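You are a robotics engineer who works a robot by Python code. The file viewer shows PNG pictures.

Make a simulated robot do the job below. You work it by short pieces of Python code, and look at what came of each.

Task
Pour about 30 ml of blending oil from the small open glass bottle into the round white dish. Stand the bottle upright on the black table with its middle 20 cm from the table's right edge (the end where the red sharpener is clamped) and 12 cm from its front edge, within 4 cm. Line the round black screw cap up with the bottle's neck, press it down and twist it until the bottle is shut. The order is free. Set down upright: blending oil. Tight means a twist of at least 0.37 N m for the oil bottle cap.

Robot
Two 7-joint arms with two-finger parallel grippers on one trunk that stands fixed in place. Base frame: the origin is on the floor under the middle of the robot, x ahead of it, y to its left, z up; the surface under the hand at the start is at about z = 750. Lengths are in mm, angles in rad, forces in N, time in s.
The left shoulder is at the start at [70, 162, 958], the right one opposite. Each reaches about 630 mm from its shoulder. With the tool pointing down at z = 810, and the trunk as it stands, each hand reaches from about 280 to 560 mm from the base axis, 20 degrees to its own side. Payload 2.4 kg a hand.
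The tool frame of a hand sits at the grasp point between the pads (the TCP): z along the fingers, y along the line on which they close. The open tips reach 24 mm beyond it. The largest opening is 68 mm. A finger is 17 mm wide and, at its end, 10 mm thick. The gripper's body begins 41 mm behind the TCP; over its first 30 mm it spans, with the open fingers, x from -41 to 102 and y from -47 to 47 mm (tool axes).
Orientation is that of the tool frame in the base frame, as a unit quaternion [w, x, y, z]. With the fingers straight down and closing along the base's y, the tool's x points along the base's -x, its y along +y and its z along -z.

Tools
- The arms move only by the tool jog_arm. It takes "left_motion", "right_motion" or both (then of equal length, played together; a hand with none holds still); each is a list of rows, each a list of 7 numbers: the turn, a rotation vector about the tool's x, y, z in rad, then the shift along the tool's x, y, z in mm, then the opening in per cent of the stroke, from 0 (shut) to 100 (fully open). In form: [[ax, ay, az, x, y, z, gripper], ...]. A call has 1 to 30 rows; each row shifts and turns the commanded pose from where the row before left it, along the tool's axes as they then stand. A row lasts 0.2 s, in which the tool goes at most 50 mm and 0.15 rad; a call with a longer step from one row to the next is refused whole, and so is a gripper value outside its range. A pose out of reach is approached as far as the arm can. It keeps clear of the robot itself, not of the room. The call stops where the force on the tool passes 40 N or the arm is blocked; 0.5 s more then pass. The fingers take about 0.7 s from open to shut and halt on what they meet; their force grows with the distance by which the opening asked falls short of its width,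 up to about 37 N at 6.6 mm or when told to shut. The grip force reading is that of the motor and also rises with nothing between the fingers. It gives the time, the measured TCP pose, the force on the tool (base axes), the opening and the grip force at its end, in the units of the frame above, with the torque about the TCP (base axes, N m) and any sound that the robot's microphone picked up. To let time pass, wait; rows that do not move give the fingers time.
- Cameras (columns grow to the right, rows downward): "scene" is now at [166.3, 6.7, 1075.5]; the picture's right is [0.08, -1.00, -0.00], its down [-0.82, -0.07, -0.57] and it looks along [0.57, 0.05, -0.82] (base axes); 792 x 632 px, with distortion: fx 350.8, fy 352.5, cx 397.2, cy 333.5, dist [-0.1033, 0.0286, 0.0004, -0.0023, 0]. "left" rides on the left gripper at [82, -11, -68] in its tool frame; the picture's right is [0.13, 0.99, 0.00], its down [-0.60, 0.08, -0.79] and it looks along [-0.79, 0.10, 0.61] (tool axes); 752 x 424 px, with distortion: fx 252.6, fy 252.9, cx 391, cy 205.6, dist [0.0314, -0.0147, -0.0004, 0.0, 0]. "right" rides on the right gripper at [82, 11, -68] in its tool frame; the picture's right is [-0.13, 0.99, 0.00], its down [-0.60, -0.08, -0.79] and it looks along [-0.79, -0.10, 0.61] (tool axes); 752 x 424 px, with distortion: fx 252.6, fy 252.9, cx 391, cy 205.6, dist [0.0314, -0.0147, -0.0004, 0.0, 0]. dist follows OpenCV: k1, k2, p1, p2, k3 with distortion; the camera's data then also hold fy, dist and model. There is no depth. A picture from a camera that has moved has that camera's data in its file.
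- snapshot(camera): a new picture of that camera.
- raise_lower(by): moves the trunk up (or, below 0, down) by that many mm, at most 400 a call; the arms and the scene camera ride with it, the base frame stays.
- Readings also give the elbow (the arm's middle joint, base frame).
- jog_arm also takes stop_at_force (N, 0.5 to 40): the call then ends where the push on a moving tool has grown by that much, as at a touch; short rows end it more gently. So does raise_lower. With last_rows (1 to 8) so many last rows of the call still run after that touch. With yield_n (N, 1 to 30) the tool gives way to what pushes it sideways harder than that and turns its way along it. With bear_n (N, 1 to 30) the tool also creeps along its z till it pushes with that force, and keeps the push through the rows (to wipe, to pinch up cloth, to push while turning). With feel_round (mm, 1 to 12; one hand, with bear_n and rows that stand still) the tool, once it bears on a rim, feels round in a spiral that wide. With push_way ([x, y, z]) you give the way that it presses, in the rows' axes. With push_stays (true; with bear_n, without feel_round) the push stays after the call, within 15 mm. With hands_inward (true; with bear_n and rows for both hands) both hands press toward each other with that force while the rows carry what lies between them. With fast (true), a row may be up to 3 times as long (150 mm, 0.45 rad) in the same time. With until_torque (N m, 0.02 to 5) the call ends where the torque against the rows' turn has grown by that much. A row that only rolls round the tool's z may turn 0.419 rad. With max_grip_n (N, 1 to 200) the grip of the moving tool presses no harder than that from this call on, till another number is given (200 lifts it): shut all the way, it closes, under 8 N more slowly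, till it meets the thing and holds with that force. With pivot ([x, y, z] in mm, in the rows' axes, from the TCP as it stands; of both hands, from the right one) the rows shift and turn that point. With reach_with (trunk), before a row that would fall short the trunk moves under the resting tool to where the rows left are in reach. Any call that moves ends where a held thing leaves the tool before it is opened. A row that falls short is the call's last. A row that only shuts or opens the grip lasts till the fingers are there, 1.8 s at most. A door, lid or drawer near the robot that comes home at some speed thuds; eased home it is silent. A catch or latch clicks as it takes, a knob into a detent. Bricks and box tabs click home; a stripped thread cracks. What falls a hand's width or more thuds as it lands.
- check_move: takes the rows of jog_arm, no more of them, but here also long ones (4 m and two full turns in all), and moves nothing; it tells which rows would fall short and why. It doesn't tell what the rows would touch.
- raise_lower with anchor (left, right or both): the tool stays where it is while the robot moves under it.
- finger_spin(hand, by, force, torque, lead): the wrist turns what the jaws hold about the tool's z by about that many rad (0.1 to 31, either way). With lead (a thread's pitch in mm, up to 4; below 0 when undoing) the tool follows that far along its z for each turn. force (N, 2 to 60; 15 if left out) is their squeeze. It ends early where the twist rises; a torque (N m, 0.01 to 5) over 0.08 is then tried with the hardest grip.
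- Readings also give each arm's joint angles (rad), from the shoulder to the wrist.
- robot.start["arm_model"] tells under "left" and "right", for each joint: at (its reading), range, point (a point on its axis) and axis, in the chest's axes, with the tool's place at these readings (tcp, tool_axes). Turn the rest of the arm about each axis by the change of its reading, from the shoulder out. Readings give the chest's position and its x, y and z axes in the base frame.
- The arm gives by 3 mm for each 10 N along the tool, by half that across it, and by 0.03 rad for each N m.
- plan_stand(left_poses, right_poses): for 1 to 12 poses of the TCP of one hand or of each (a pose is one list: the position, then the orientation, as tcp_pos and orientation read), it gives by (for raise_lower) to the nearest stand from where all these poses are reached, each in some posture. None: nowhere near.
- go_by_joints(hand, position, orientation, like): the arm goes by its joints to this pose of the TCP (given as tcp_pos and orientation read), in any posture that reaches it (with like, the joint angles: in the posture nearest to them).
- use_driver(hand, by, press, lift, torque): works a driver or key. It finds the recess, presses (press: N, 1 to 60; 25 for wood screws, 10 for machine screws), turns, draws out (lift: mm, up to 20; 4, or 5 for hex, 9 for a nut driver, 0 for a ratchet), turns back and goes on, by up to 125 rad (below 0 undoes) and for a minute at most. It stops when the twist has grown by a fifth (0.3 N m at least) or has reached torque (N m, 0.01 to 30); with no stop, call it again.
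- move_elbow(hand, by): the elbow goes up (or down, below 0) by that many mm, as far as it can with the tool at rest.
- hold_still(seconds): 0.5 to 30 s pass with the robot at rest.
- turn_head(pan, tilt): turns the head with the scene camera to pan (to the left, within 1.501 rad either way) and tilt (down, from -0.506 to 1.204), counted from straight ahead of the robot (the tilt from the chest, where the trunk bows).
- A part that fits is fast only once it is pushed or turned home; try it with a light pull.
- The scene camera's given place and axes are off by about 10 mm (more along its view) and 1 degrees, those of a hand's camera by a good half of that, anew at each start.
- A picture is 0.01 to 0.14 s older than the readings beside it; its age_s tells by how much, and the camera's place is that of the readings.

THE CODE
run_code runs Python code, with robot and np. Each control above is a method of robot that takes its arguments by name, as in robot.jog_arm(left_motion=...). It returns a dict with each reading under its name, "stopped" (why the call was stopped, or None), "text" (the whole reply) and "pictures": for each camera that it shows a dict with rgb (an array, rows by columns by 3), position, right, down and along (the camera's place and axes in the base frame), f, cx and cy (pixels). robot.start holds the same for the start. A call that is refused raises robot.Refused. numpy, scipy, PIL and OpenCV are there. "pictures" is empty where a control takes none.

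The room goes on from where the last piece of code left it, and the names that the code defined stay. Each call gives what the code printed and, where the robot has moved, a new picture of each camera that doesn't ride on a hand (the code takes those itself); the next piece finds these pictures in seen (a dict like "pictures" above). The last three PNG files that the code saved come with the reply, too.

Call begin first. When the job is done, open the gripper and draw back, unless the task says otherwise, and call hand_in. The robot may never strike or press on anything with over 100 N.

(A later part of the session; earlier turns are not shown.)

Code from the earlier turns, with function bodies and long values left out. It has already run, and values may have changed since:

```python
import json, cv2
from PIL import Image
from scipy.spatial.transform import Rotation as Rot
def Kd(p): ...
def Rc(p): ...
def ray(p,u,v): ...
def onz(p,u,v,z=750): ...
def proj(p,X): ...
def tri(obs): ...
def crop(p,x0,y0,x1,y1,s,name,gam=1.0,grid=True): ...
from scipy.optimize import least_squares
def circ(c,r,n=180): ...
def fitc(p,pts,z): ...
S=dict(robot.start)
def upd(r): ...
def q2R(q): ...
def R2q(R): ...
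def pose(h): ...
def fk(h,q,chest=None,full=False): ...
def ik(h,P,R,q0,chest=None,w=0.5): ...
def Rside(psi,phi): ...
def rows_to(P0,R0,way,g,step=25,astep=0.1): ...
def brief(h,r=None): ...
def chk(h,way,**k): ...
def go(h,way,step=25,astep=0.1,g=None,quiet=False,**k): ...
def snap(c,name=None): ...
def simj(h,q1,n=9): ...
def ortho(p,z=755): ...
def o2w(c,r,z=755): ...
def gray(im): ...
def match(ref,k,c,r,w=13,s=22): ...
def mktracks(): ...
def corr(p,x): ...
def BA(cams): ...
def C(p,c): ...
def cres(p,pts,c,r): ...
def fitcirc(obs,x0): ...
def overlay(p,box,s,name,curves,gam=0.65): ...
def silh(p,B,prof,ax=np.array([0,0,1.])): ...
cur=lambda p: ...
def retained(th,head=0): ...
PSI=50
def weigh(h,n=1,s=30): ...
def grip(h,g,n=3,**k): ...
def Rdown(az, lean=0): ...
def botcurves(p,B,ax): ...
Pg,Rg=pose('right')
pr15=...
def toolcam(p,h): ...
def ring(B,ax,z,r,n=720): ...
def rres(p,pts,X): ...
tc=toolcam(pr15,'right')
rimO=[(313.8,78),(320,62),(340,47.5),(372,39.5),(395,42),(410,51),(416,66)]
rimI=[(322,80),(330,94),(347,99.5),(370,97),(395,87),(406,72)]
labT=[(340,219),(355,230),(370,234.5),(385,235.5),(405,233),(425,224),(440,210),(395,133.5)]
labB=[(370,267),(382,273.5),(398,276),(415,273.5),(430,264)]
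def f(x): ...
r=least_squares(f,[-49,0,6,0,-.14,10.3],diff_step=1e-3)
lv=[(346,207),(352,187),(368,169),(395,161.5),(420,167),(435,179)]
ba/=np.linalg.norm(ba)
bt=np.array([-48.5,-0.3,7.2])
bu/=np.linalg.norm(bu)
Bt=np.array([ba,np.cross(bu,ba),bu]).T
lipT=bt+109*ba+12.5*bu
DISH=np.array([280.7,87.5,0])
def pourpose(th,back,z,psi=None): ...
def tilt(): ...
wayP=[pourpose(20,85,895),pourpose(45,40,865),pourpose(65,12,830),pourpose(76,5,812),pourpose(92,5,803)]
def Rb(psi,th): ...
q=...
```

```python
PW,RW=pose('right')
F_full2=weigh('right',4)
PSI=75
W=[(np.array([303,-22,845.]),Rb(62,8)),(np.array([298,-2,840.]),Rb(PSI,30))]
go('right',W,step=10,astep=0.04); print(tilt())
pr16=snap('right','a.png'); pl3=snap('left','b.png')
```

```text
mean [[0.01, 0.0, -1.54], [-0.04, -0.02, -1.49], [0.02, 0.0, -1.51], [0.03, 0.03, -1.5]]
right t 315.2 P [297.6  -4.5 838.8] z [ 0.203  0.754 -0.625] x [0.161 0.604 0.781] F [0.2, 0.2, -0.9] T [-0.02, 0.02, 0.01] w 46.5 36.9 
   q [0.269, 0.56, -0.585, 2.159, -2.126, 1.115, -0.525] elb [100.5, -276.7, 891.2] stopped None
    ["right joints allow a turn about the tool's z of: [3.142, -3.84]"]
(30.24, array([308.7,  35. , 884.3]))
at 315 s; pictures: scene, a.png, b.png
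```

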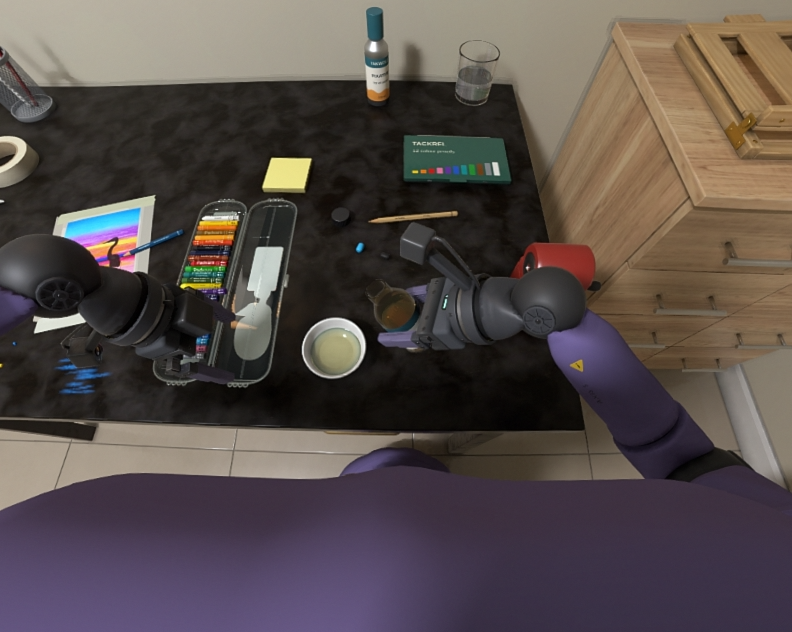

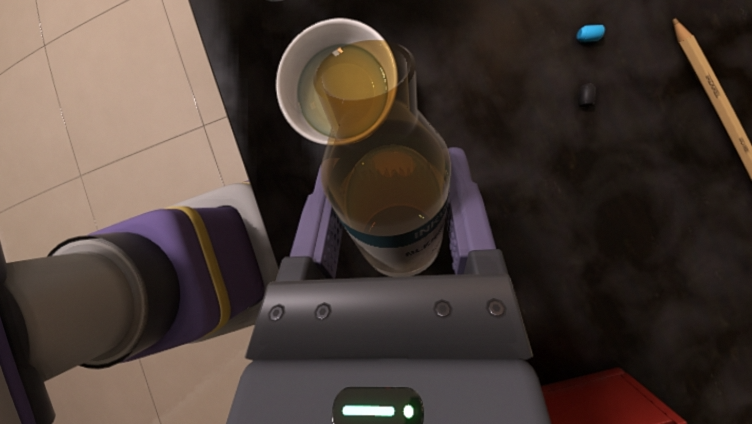

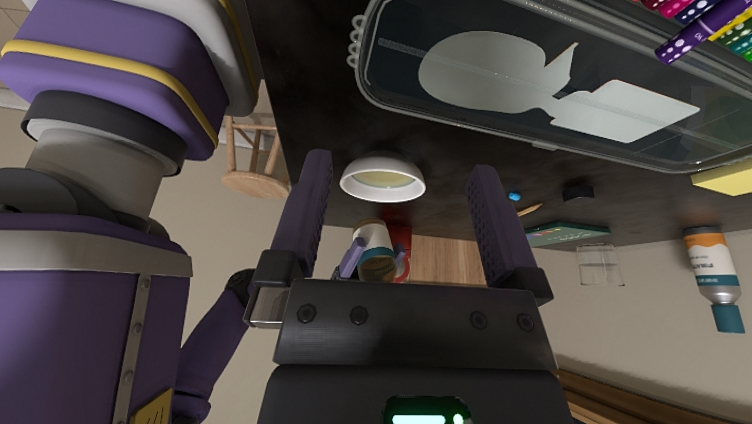

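```python
r=upd(robot.move_elbow(hand='right',by=55)); brief('right',r); print(tilt())
go('right',[pourpose(52,15,855),pourpose(68,4,825)],step=6,astep=0.03); print(tilt())
def look(tag=None):
    pr=snap('right'); pl=snap('left'); ps=snap('scene')
    a=cv2.resize(pr['rgb'][0:280,230:530],None,fx=2.5,fy=2.5,interpolation=cv2.INTER_CUBIC)
    b=cv2.resize(pl['rgb'][140:280,310:460][::-1,::-1],None,fx=5,fy=5,interpolation=cv2.INTER_CUBIC)
    c=cv2.resize(ps['rgb'][280:420,290:410],None,fx=5,fy=5,interpolation=cv2.INTER_CUBIC)
    im=np.hstack([a,b,c]); im=(255*(im/255.)**0.75).astype(np.uint8)
    Image.fromarray(im).save((tag or 'a')+'.png'); return pr,pl,ps
L68=look()
```

```text
right t 316.1 P [297.8  -4.2 839.4] z [ 0.205  0.752 -0.626] x [0.161 0.605 0.779] F [0.7, 0.3, -1.3] T [0.01, 0.01, 0.0] w 46.5 36.8 
   q [0.59, 0.805, -1.005, 2.166, -2.098, 0.798, -0.283] elb [144.7, -317.6, 940.8] stopped None
(30.34, array([309. ,  35.3, 884.8]))
right t 321.1 P [262.6  25.8 814.5] z [ 0.059  0.225 -0.973] x [0.242 0.942 0.232] F [0.6, 0.1, -1.1] T [0.01, -0.04, 0.0] w 46.5 36.5 
   q [0.834, 0.365, -1.243, 2.08, -2.332, 1.649, 0.134] elb [207.5, -223.2, 923.3] stopped None
    ["right joints allow a turn about the tool's z of: [3.142, -4.189]"]
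(68.12, array([278.1,  84.1, 825.2]))
at 322 s; pictures: scene
```

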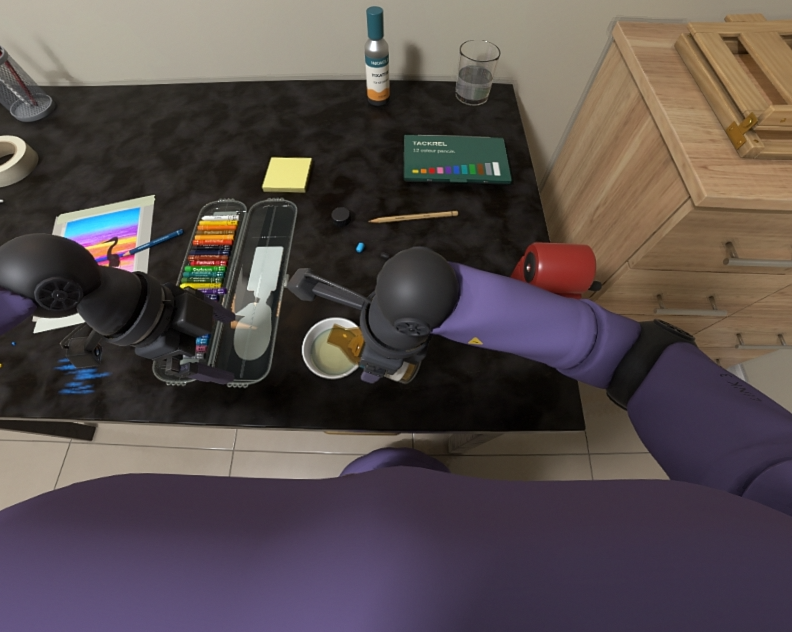

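View /workdir/runs/start0/a.png

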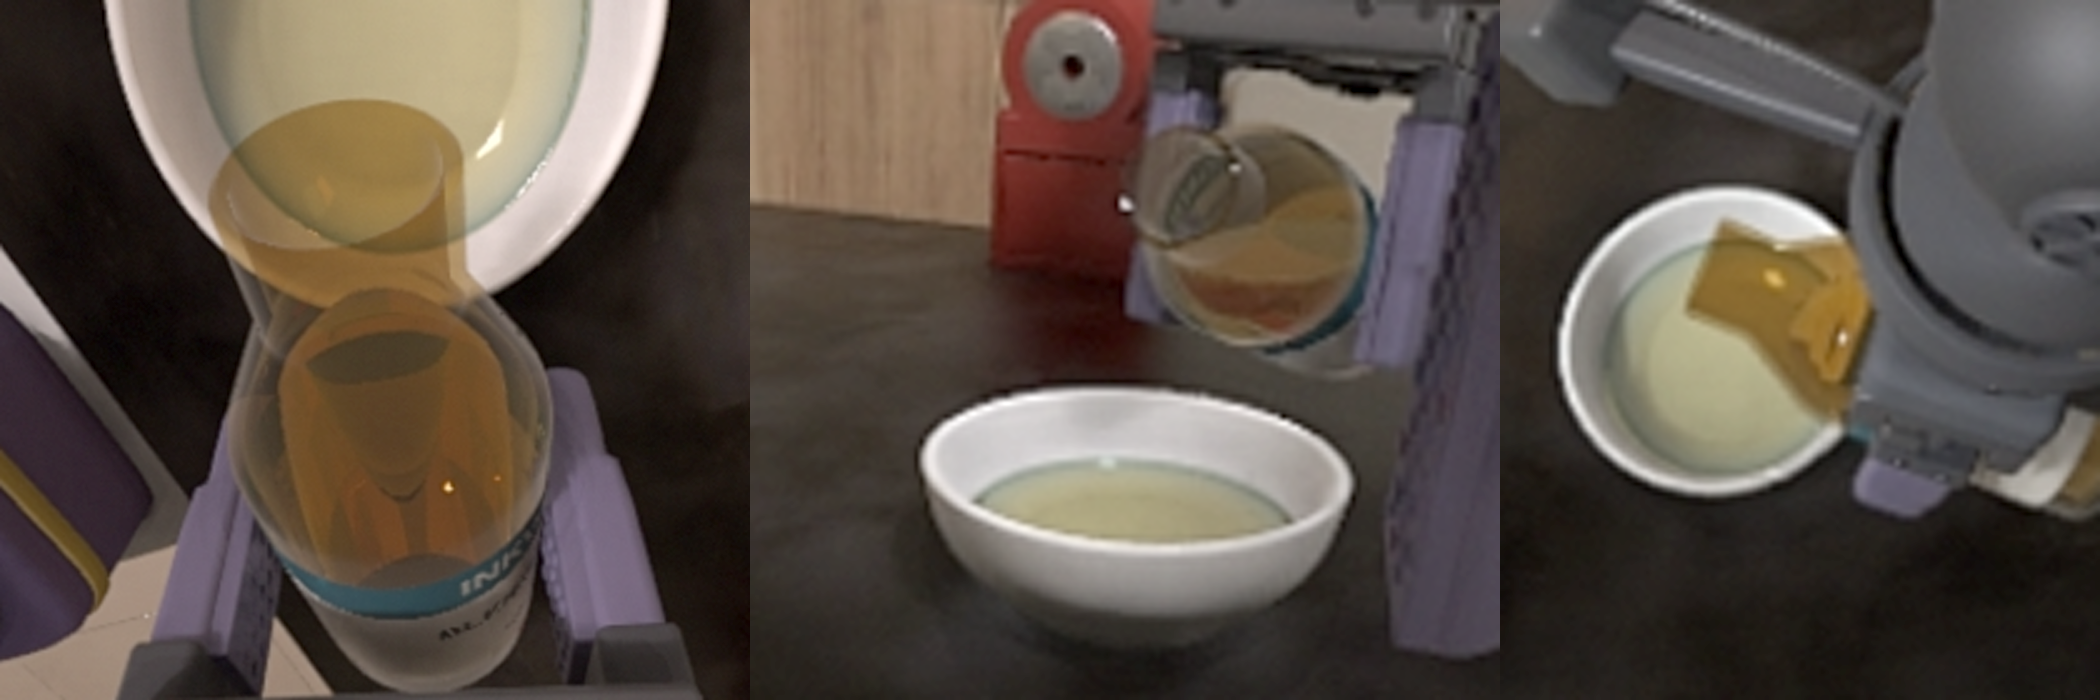

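```python
go('right',[pourpose(75,3,815)],step=3,astep=0.015); print(tilt())
L75=look('p75')
def tip(deg,dz=0,rate=0.5):
    n=int(max(1,np.ceil(abs(deg)/rate))); P,R=pose('right'); s=R.T@[0,0,dz/n]
    rows=[[0,float(-np.radians(deg)/n),0,*map(float,s),0]]*n
    r=upd(robot.jog_arm(right_motion=rows,pivot=[float(x) for x in lipT])); 
    print(S['clock'],tilt(),S['right_grasp_force'],r['stopped'],[l for l in r['text'].split('\n') if 'reach' in l or 'sound' in l]); return r
tip(3,-3)
upd(robot.hold_still(seconds=1))
L78=look('p78')
```

```text
right t 323.7 P [265.5  26.2 811.5] z [ 0.036  0.114 -0.993] x [0.244 0.962 0.119] F [-0.6, 0.0, -1.4] T [-0.01, -0.01, 0.03] w 46.5 37.0 
   q [0.88, 0.295, -1.274, 2.004, -2.309, 1.749, 0.154] elb [216.8, -207.7, 928.6] stopped None
    ["right joints allow a turn about the tool's z of: [2.793, -3.491]"]
(74.72, array([281.1,  85.3, 815.2]))
325.7 (77.89, array([281.3,  85.2, 812.2])) 36.5 None []
at 327 s; pictures: scene
```

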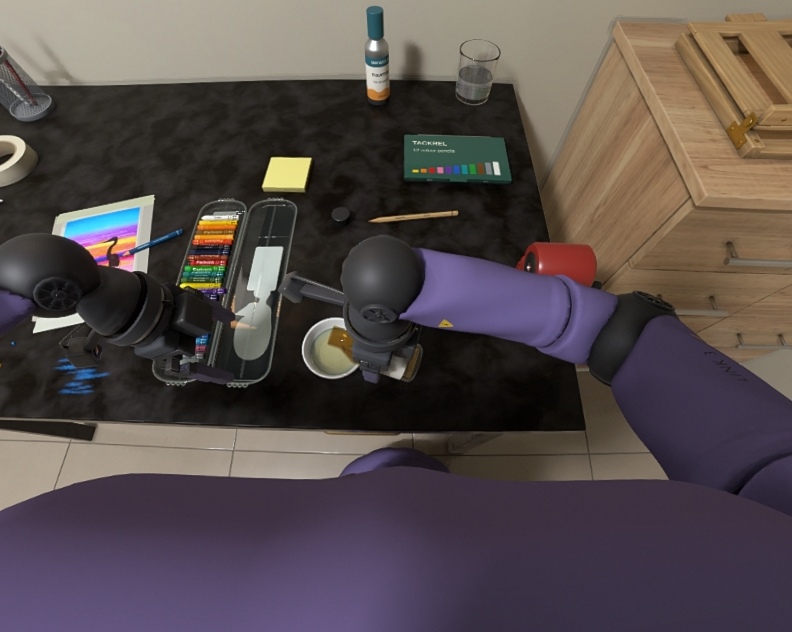

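View /workdir/runs/start0/p78.png

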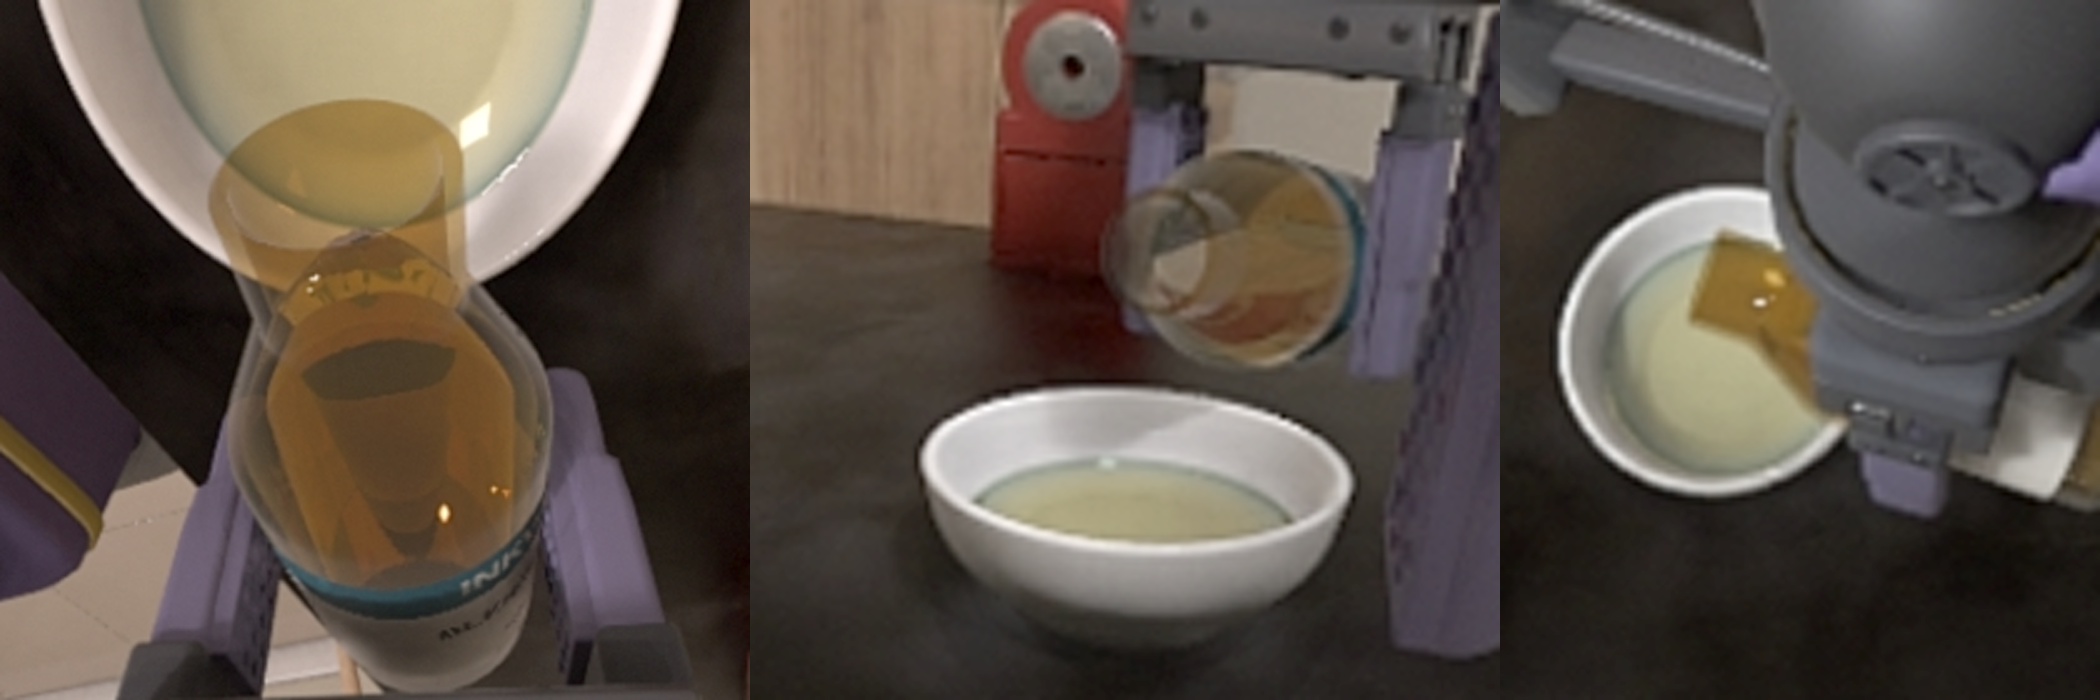

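```python
ims=[]
for i in range(4):
    tip(1,-1)
    L=look('tmp'); ims.append(np.array(Image.open('tmp.png'))[::2,::2].copy())
Image.fromarray(np.vstack(ims)).save('seq1.png')
```

```text
327.6 (78.76, array([281.8,  85.6, 810.8])) 37.1 None []
328.8 (79.63, array([282.3,  85.3, 811. ])) 36.3 None []
330.2 (80.69, array([281.4,  85.1, 808.3])) 36.9 None []
331.3 (81.53, array([281. ,  85.5, 808.4])) 36.9 None []
at 333 s; pictures: scene, seq1.png
```

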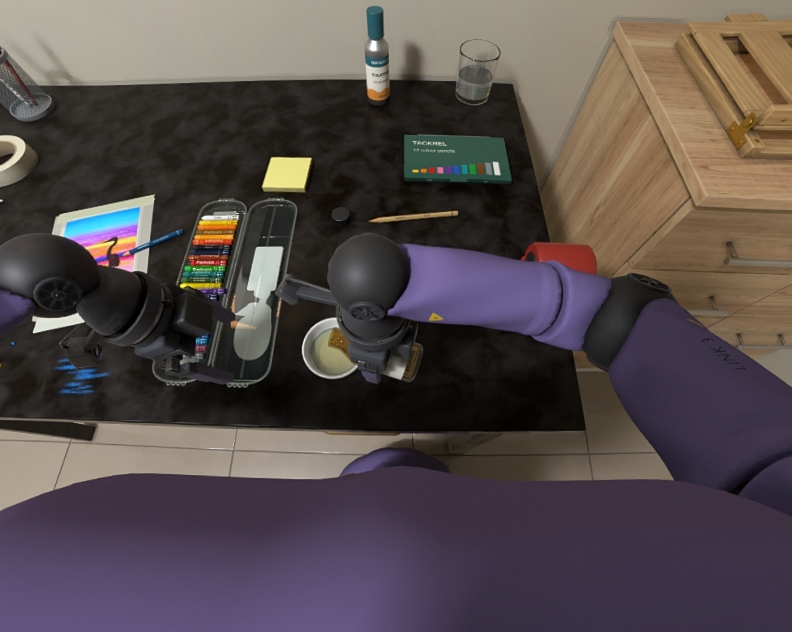

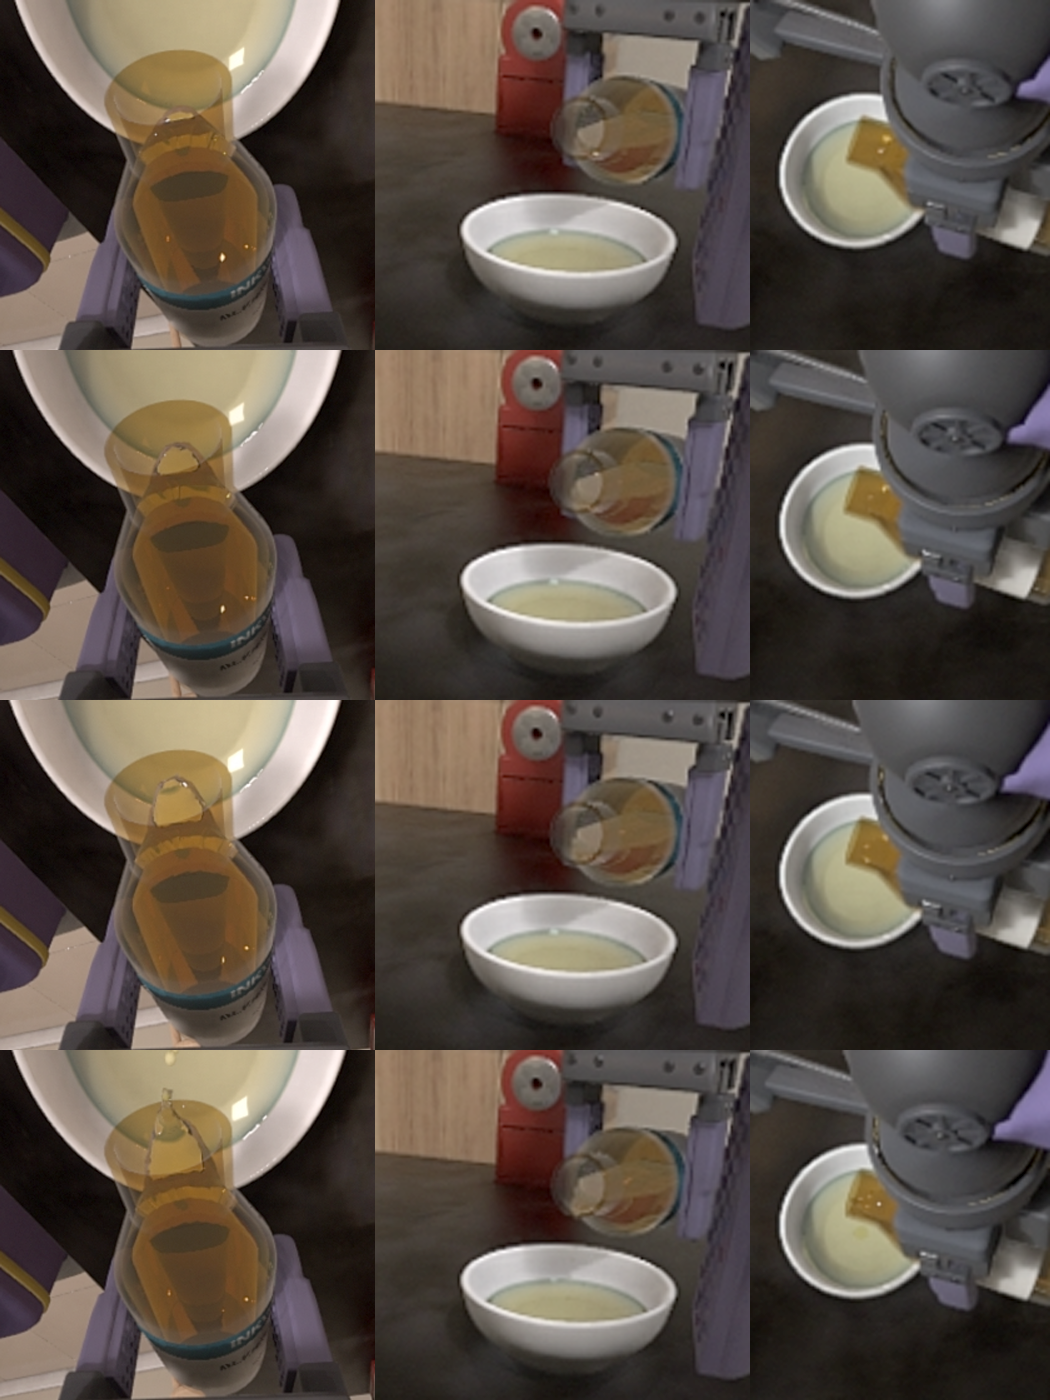

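```python
ims=[]
for i in range(3):
    tip(1.5,-1,rate=0.25)
    L=look('tmp'); ims.append(np.array(Image.open('tmp.png'))[::2,::2].copy())
upd(robot.hold_still(seconds=8))
L=look('tmp'); ims.append(np.array(Image.open('tmp.png'))[::2,::2].copy())
Image.fromarray(np.vstack(ims)).save('seq2.png')
F=weigh('right',3); print(tilt(), (1.501+F[2])/9.81/0.9*1000)
L86=look('p86'); Image.open('p86.png').resize((1575,525)).save('p86s.png')
```

```text
336.9 (83.23, array([281.2,  85.2, 807.1])) 36.8 None []
341.9 (85.04, array([281.4,  85.2, 806. ])) 36.8 None []
346.0 (86.23, array([281.6,  86.6, 805.2])) 37.3 None []
mean [[-0.04, 0.0, -1.31], [0.08, -0.05, -1.37], [0.03, 0.04, -1.34]]
(86.23, array([281.6,  86.5, 805.2])) 18.23536074300598
at 447 s; pictures: scene, seq2.png, p86s.png
```

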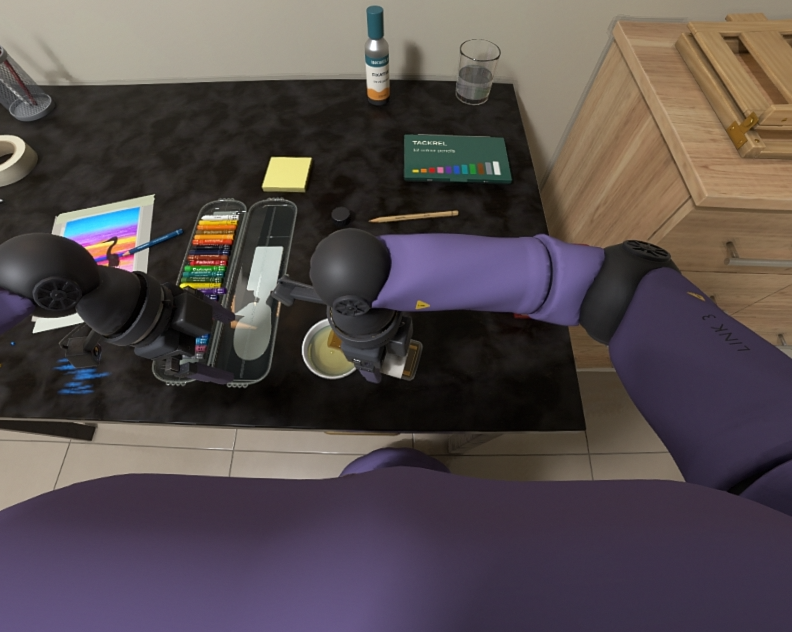

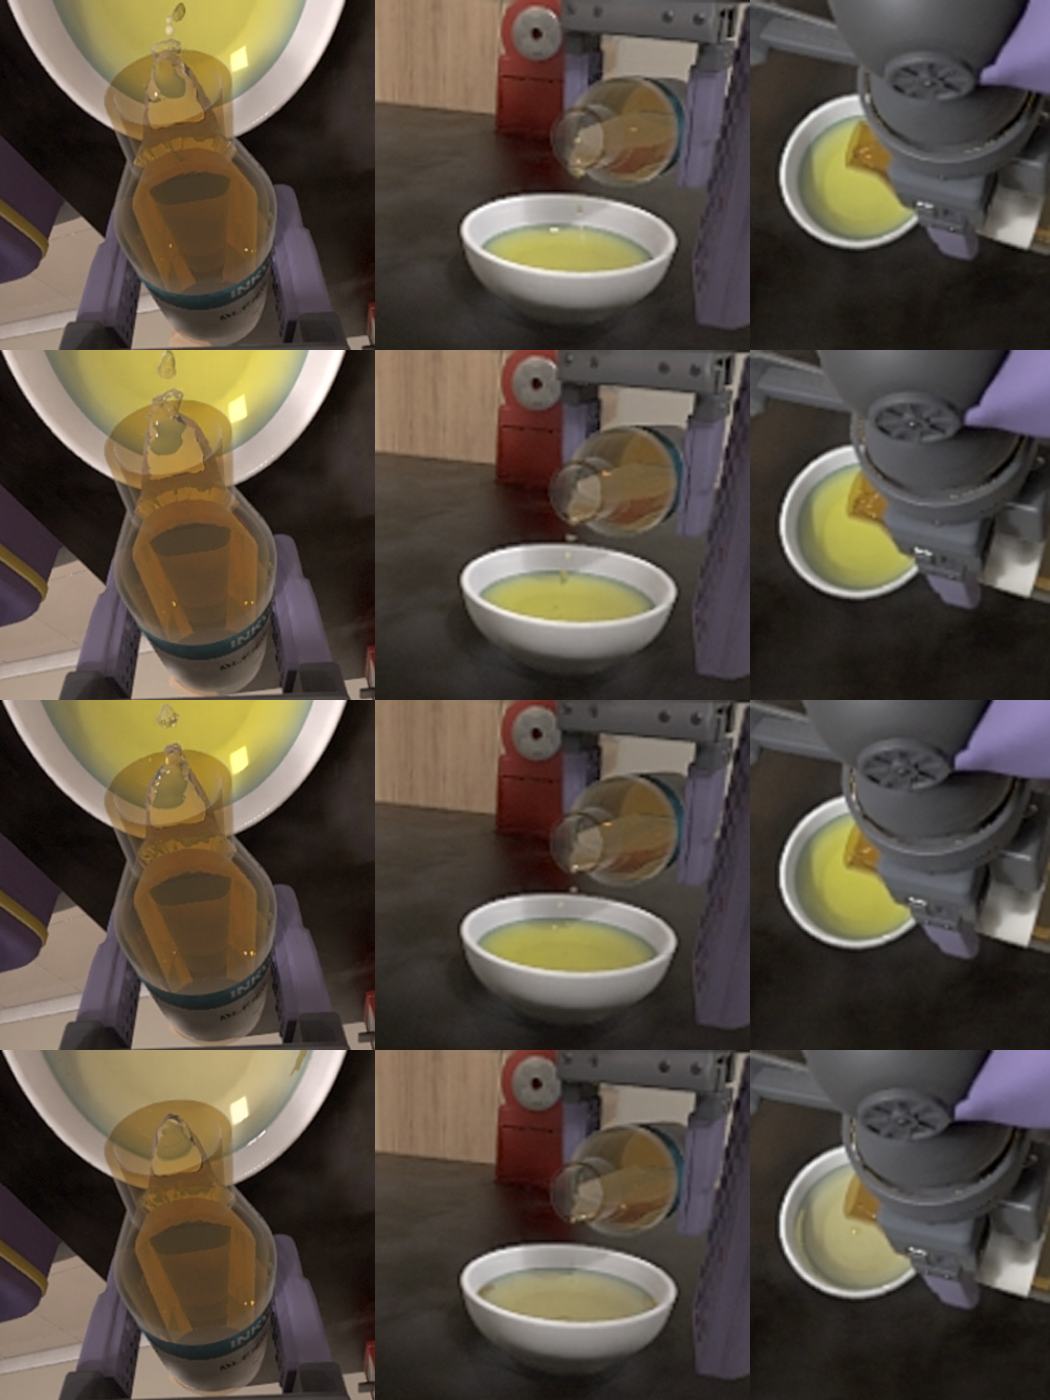

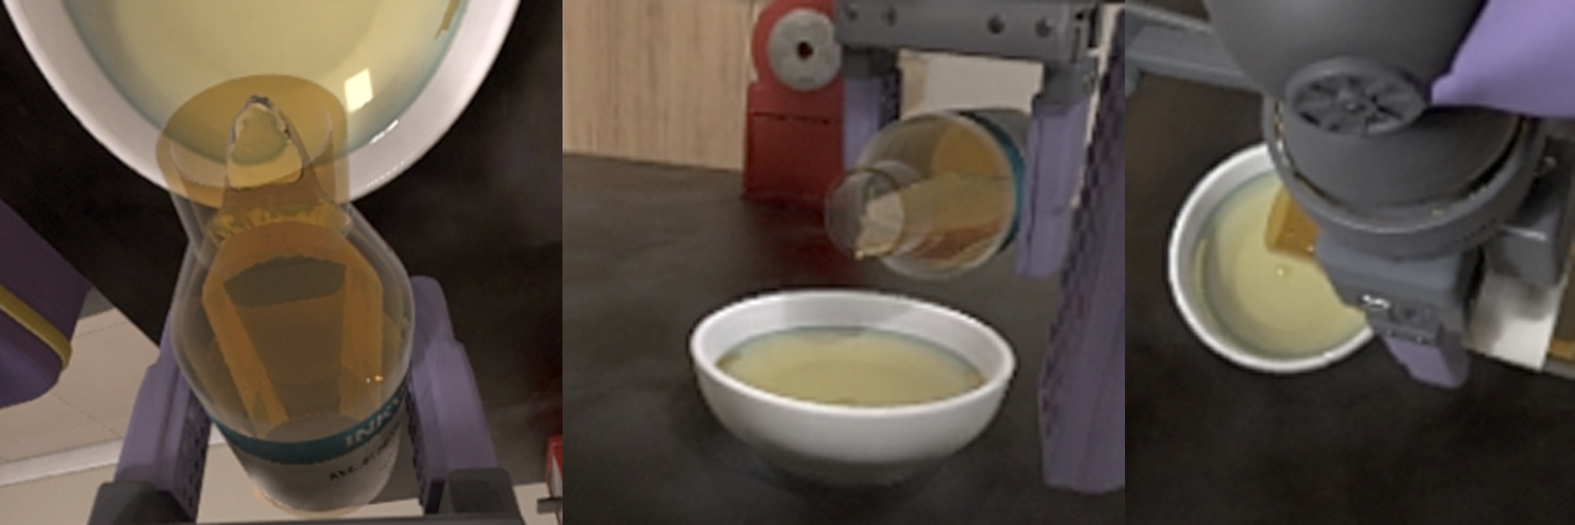

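```python
a=crop(L68[1],335,150,435,210,10,'t.png'); b=crop(L86[1],335,150,435,210,10,'t.png')
Image.fromarray(np.vstack([a,b])).save('dl.png')
a=crop(L68[2],295,310,375,390,10,'t.png'); b=crop(L86[2],295,310,375,390,10,'t.png')
Image.fromarray(np.hstack([a,b])).save('ds.png')
Image.fromarray(np.vstack([crop(L75[0],220,0,540,130,4,'t.png'),crop(L86[0],220,0,540,130,4,'t.png')])).save('dr.png')
```

```text
at 447 s; pictures: ds.png, t.png, dr.png
```

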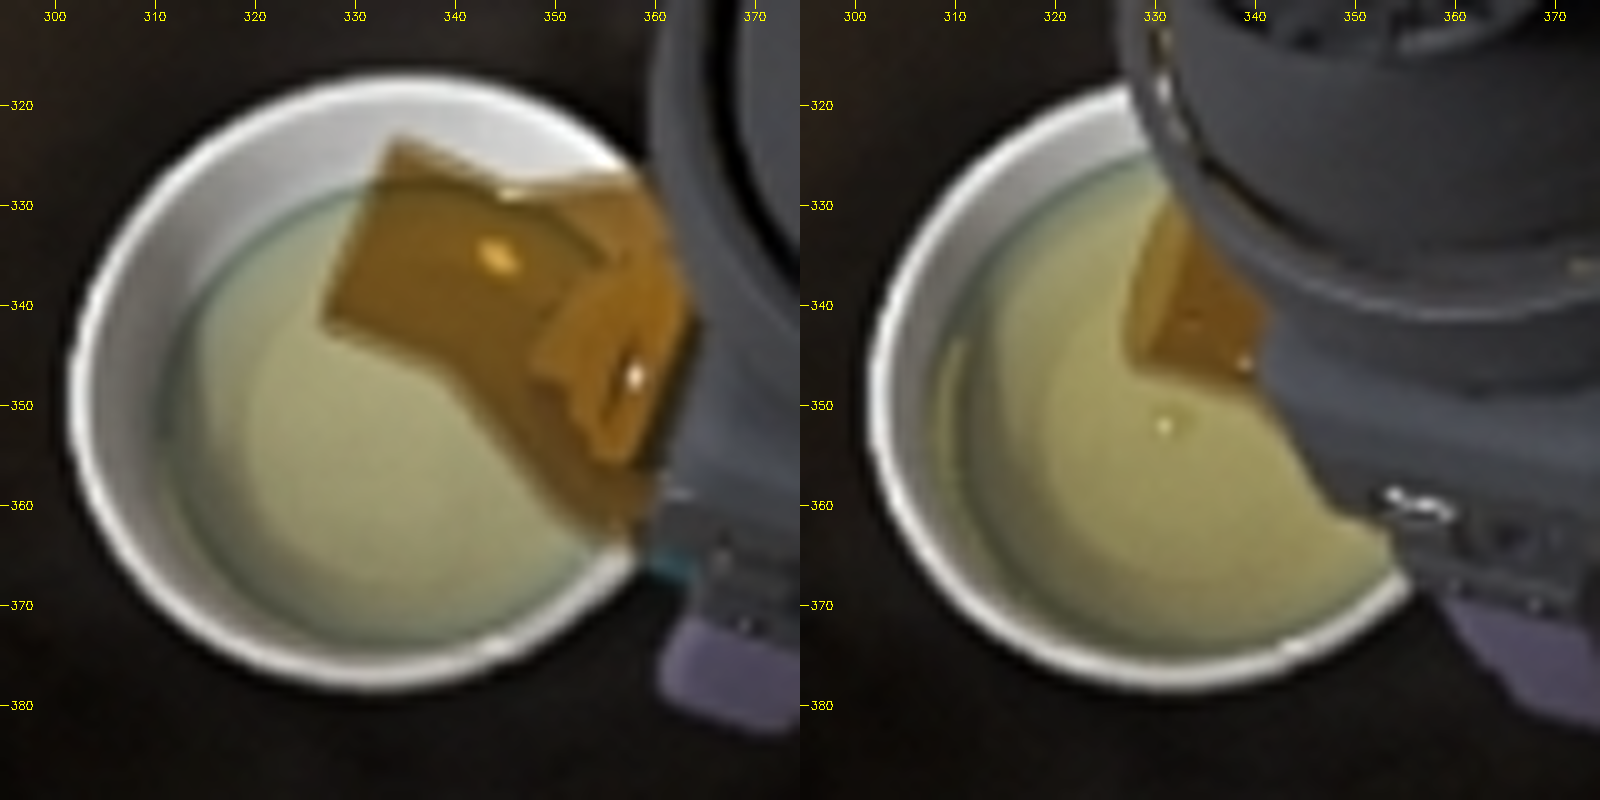

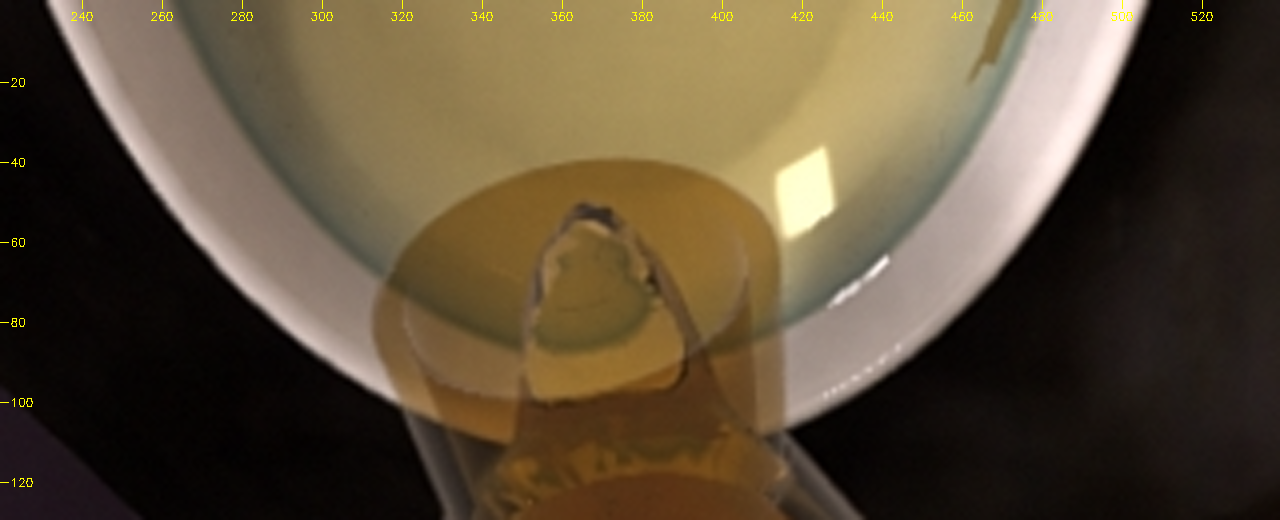

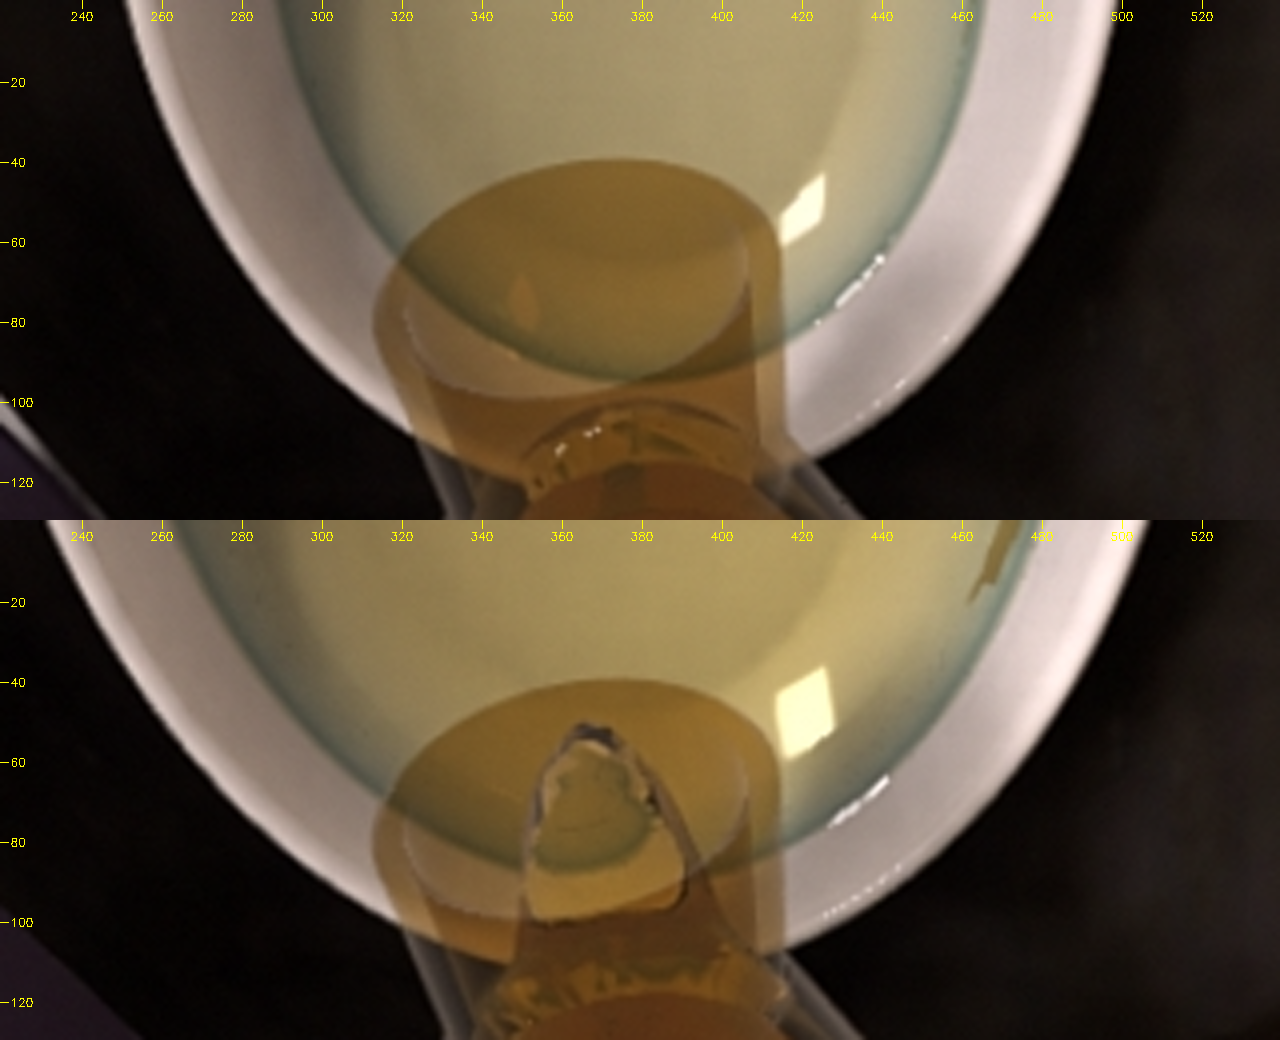

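```python
def levelfit(p,rimpts,lvpts,z0=766):
    c,e=fitc(p,rimpts,780.3)
    r=least_squares(lambda q:cres(p,lvpts,np.r_[c[:2],q[0]],q[1]),[z0,35],diff_step=1e-5)
    print('rim',c,round(e,2),'level',r.x,r.fun.round(1)); return r.x
A=levelfit(C(L75[0],'right'),[(251.5,2),(258,27),(275,60),(295,87),(320,107.5),(420,114),(445,99),(470,72),(488,40),(498.5,2)],
 [(288.7,2),(294,25),(305,48),(320,66),(345,86),(385,94.5),(415,85),(440,63),(456,35),(465,2)])
B=levelfit(C(L86[0],'right'),[(232,2),(245,25),(265,55),(290,81),(317,99.5),(420,105.5),(445,91),(470,68),(490,39),(506,2)],
 [(263.5,2),(275,25),(290,46),(316,69.5),(345,85),(400,87),(415,81),(440,66),(462,39),(478,2)],771)
vol=lambda A,B:np.pi*(B[0]-A[0])*(A[1]**2+A[1]*B[1]+B[1]**2)/3e3
print(vol(A,B))
Image.open('dl.png').save('dl2.png')
```

```text
rim [281.098  85.512  42.284] 0.79 level [766.364  33.968] [ 1.2 -0.4 -0.8  0.3 -0.1  0.  -0.1 -0.2 -0.1 -0.1]
rim [280.692  84.002  42.412] 0.26 level [770.478  37.091] [ 0.1 -0.5 -0.6  0.2  0.4  0.6  0.7 -1.1 -0.7  0.9]
16.326280629726295
at 447 s; pictures: dl2.png
```

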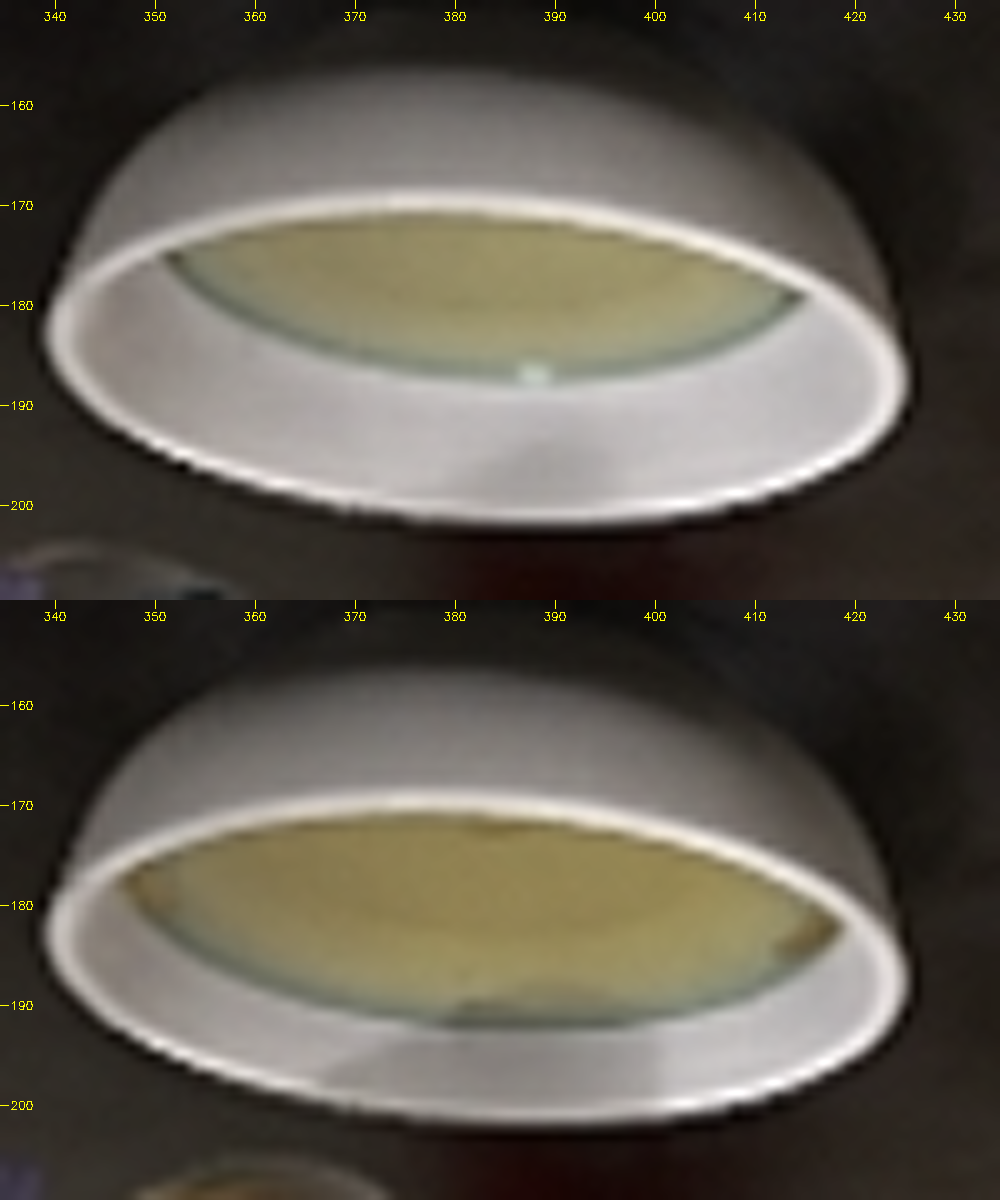

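```python
tip(2.5,-1,rate=0.25)
upd(robot.hold_still(seconds=12))
F=weigh('right',4); print(tilt(), (1.501+F[2])/9.81/0.9*1000); brief('right')
L88=look('p88')
crop(L88[1],335,150,435,210,10,'dl3.png'); crop(L88[0],210,0,540,130,4,'dr3.png');
```

```text
449.4 (88.65, array([284.2,  84.6, 803.3])) 36.5 None []
mean [[0.0, 0.03, -1.26], [0.05, 0.0, -1.28], [-0.03, 0.01, -1.25], [-0.01, -0.03, -1.26]]
(88.65, array([284.1,  84.5, 803.4])) 27.013251783893978
right t 581.7 P [268.6  26.3 814.5] z [-0.028 -0.12  -0.992] x [ 0.246  0.961 -0.123] F [0.1, -0.3, -0.4] T [-0.01, 0.01, 0.01] w 46.4 36.5 
   q [1.178, 0.175, -1.539, 1.831, -2.033, 1.756, 0.316] elb [256.2, -178.1, 976.7] stopped None
at 582 s; pictures: scene, dl3.png, dr3.png
```

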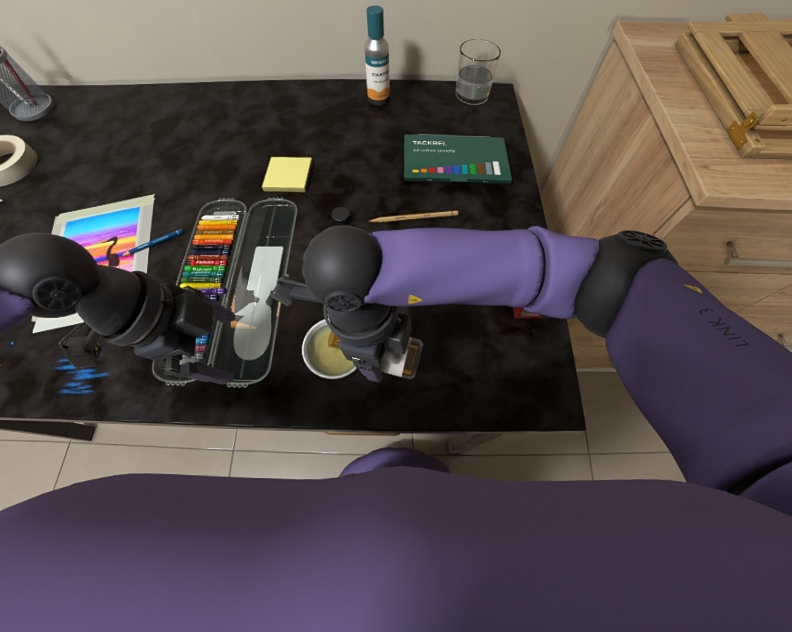

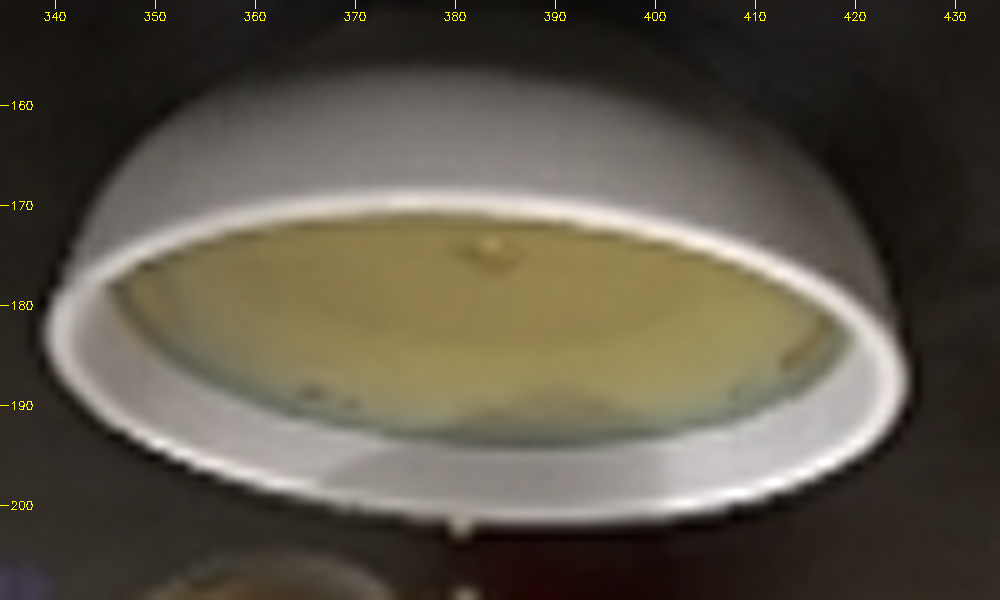

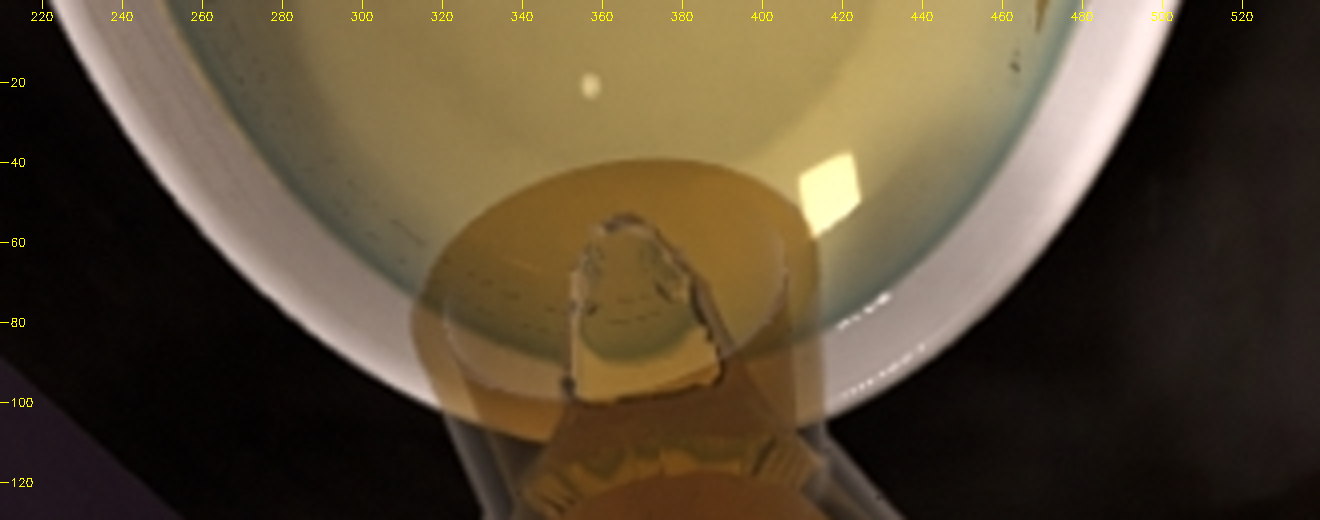

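```python
B2=levelfit(C(L88[0],'right'),[(223.5,2),(239,27),(258,54),(285,81),(319,102),(420,103),(445,87),(470,62),(490,32),(504,2)],
 [(250.5,2),(263,25),(282,49),(312,74),(340,86.5),(400,88),(415,82),(440,66),(463,37),(479,2)],771); print(vol(A,B2))
tip(0.9,0,rate=0.25)
upd(robot.hold_still(seconds=12))
F=weigh('right',4); print(tilt(), (1.501+F[2])/9.81/0.9*1000); brief('right')
L89=look('p89')
crop(L89[1],335,150,435,210,10,'dl3.png'); crop(L89[0],210,0,540,130,4,'dr3.png');
```

```text
rim [280.811  85.203  41.687] 0.37 level [771.893  37.597] [-0.5 -1.1 -0.8 -0.2  1.1  0.8  0.6 -0.7  0.1  0.9]
22.257362963362006
582.6 (89.77, array([282.1,  85.1, 803.9])) 36.8 None []
mean [[-0.05, 0.01, -1.23], [0.0, -0.05, -1.2], [-0.01, -0.02, -1.23], [0.04, 0.02, -1.25]]
(89.75, array([281.9,  85.2, 803.9])) 30.977460641069182
right t 714.9 P [266.5  27.2 816.1] z [-0.027 -0.14  -0.99 ] x [ 0.244  0.959 -0.143] F [0.4, 0.5, -1.5] T [0.01, 0.01, 0.02] w 46.4 37.0 
   q [1.183, 0.159, -1.541, 1.819, -2.025, 1.775, 0.323] elb [259.7, -172.8, 980.7] stopped None
at 715 s; pictures: scene, dl3.png, dr3.png
```

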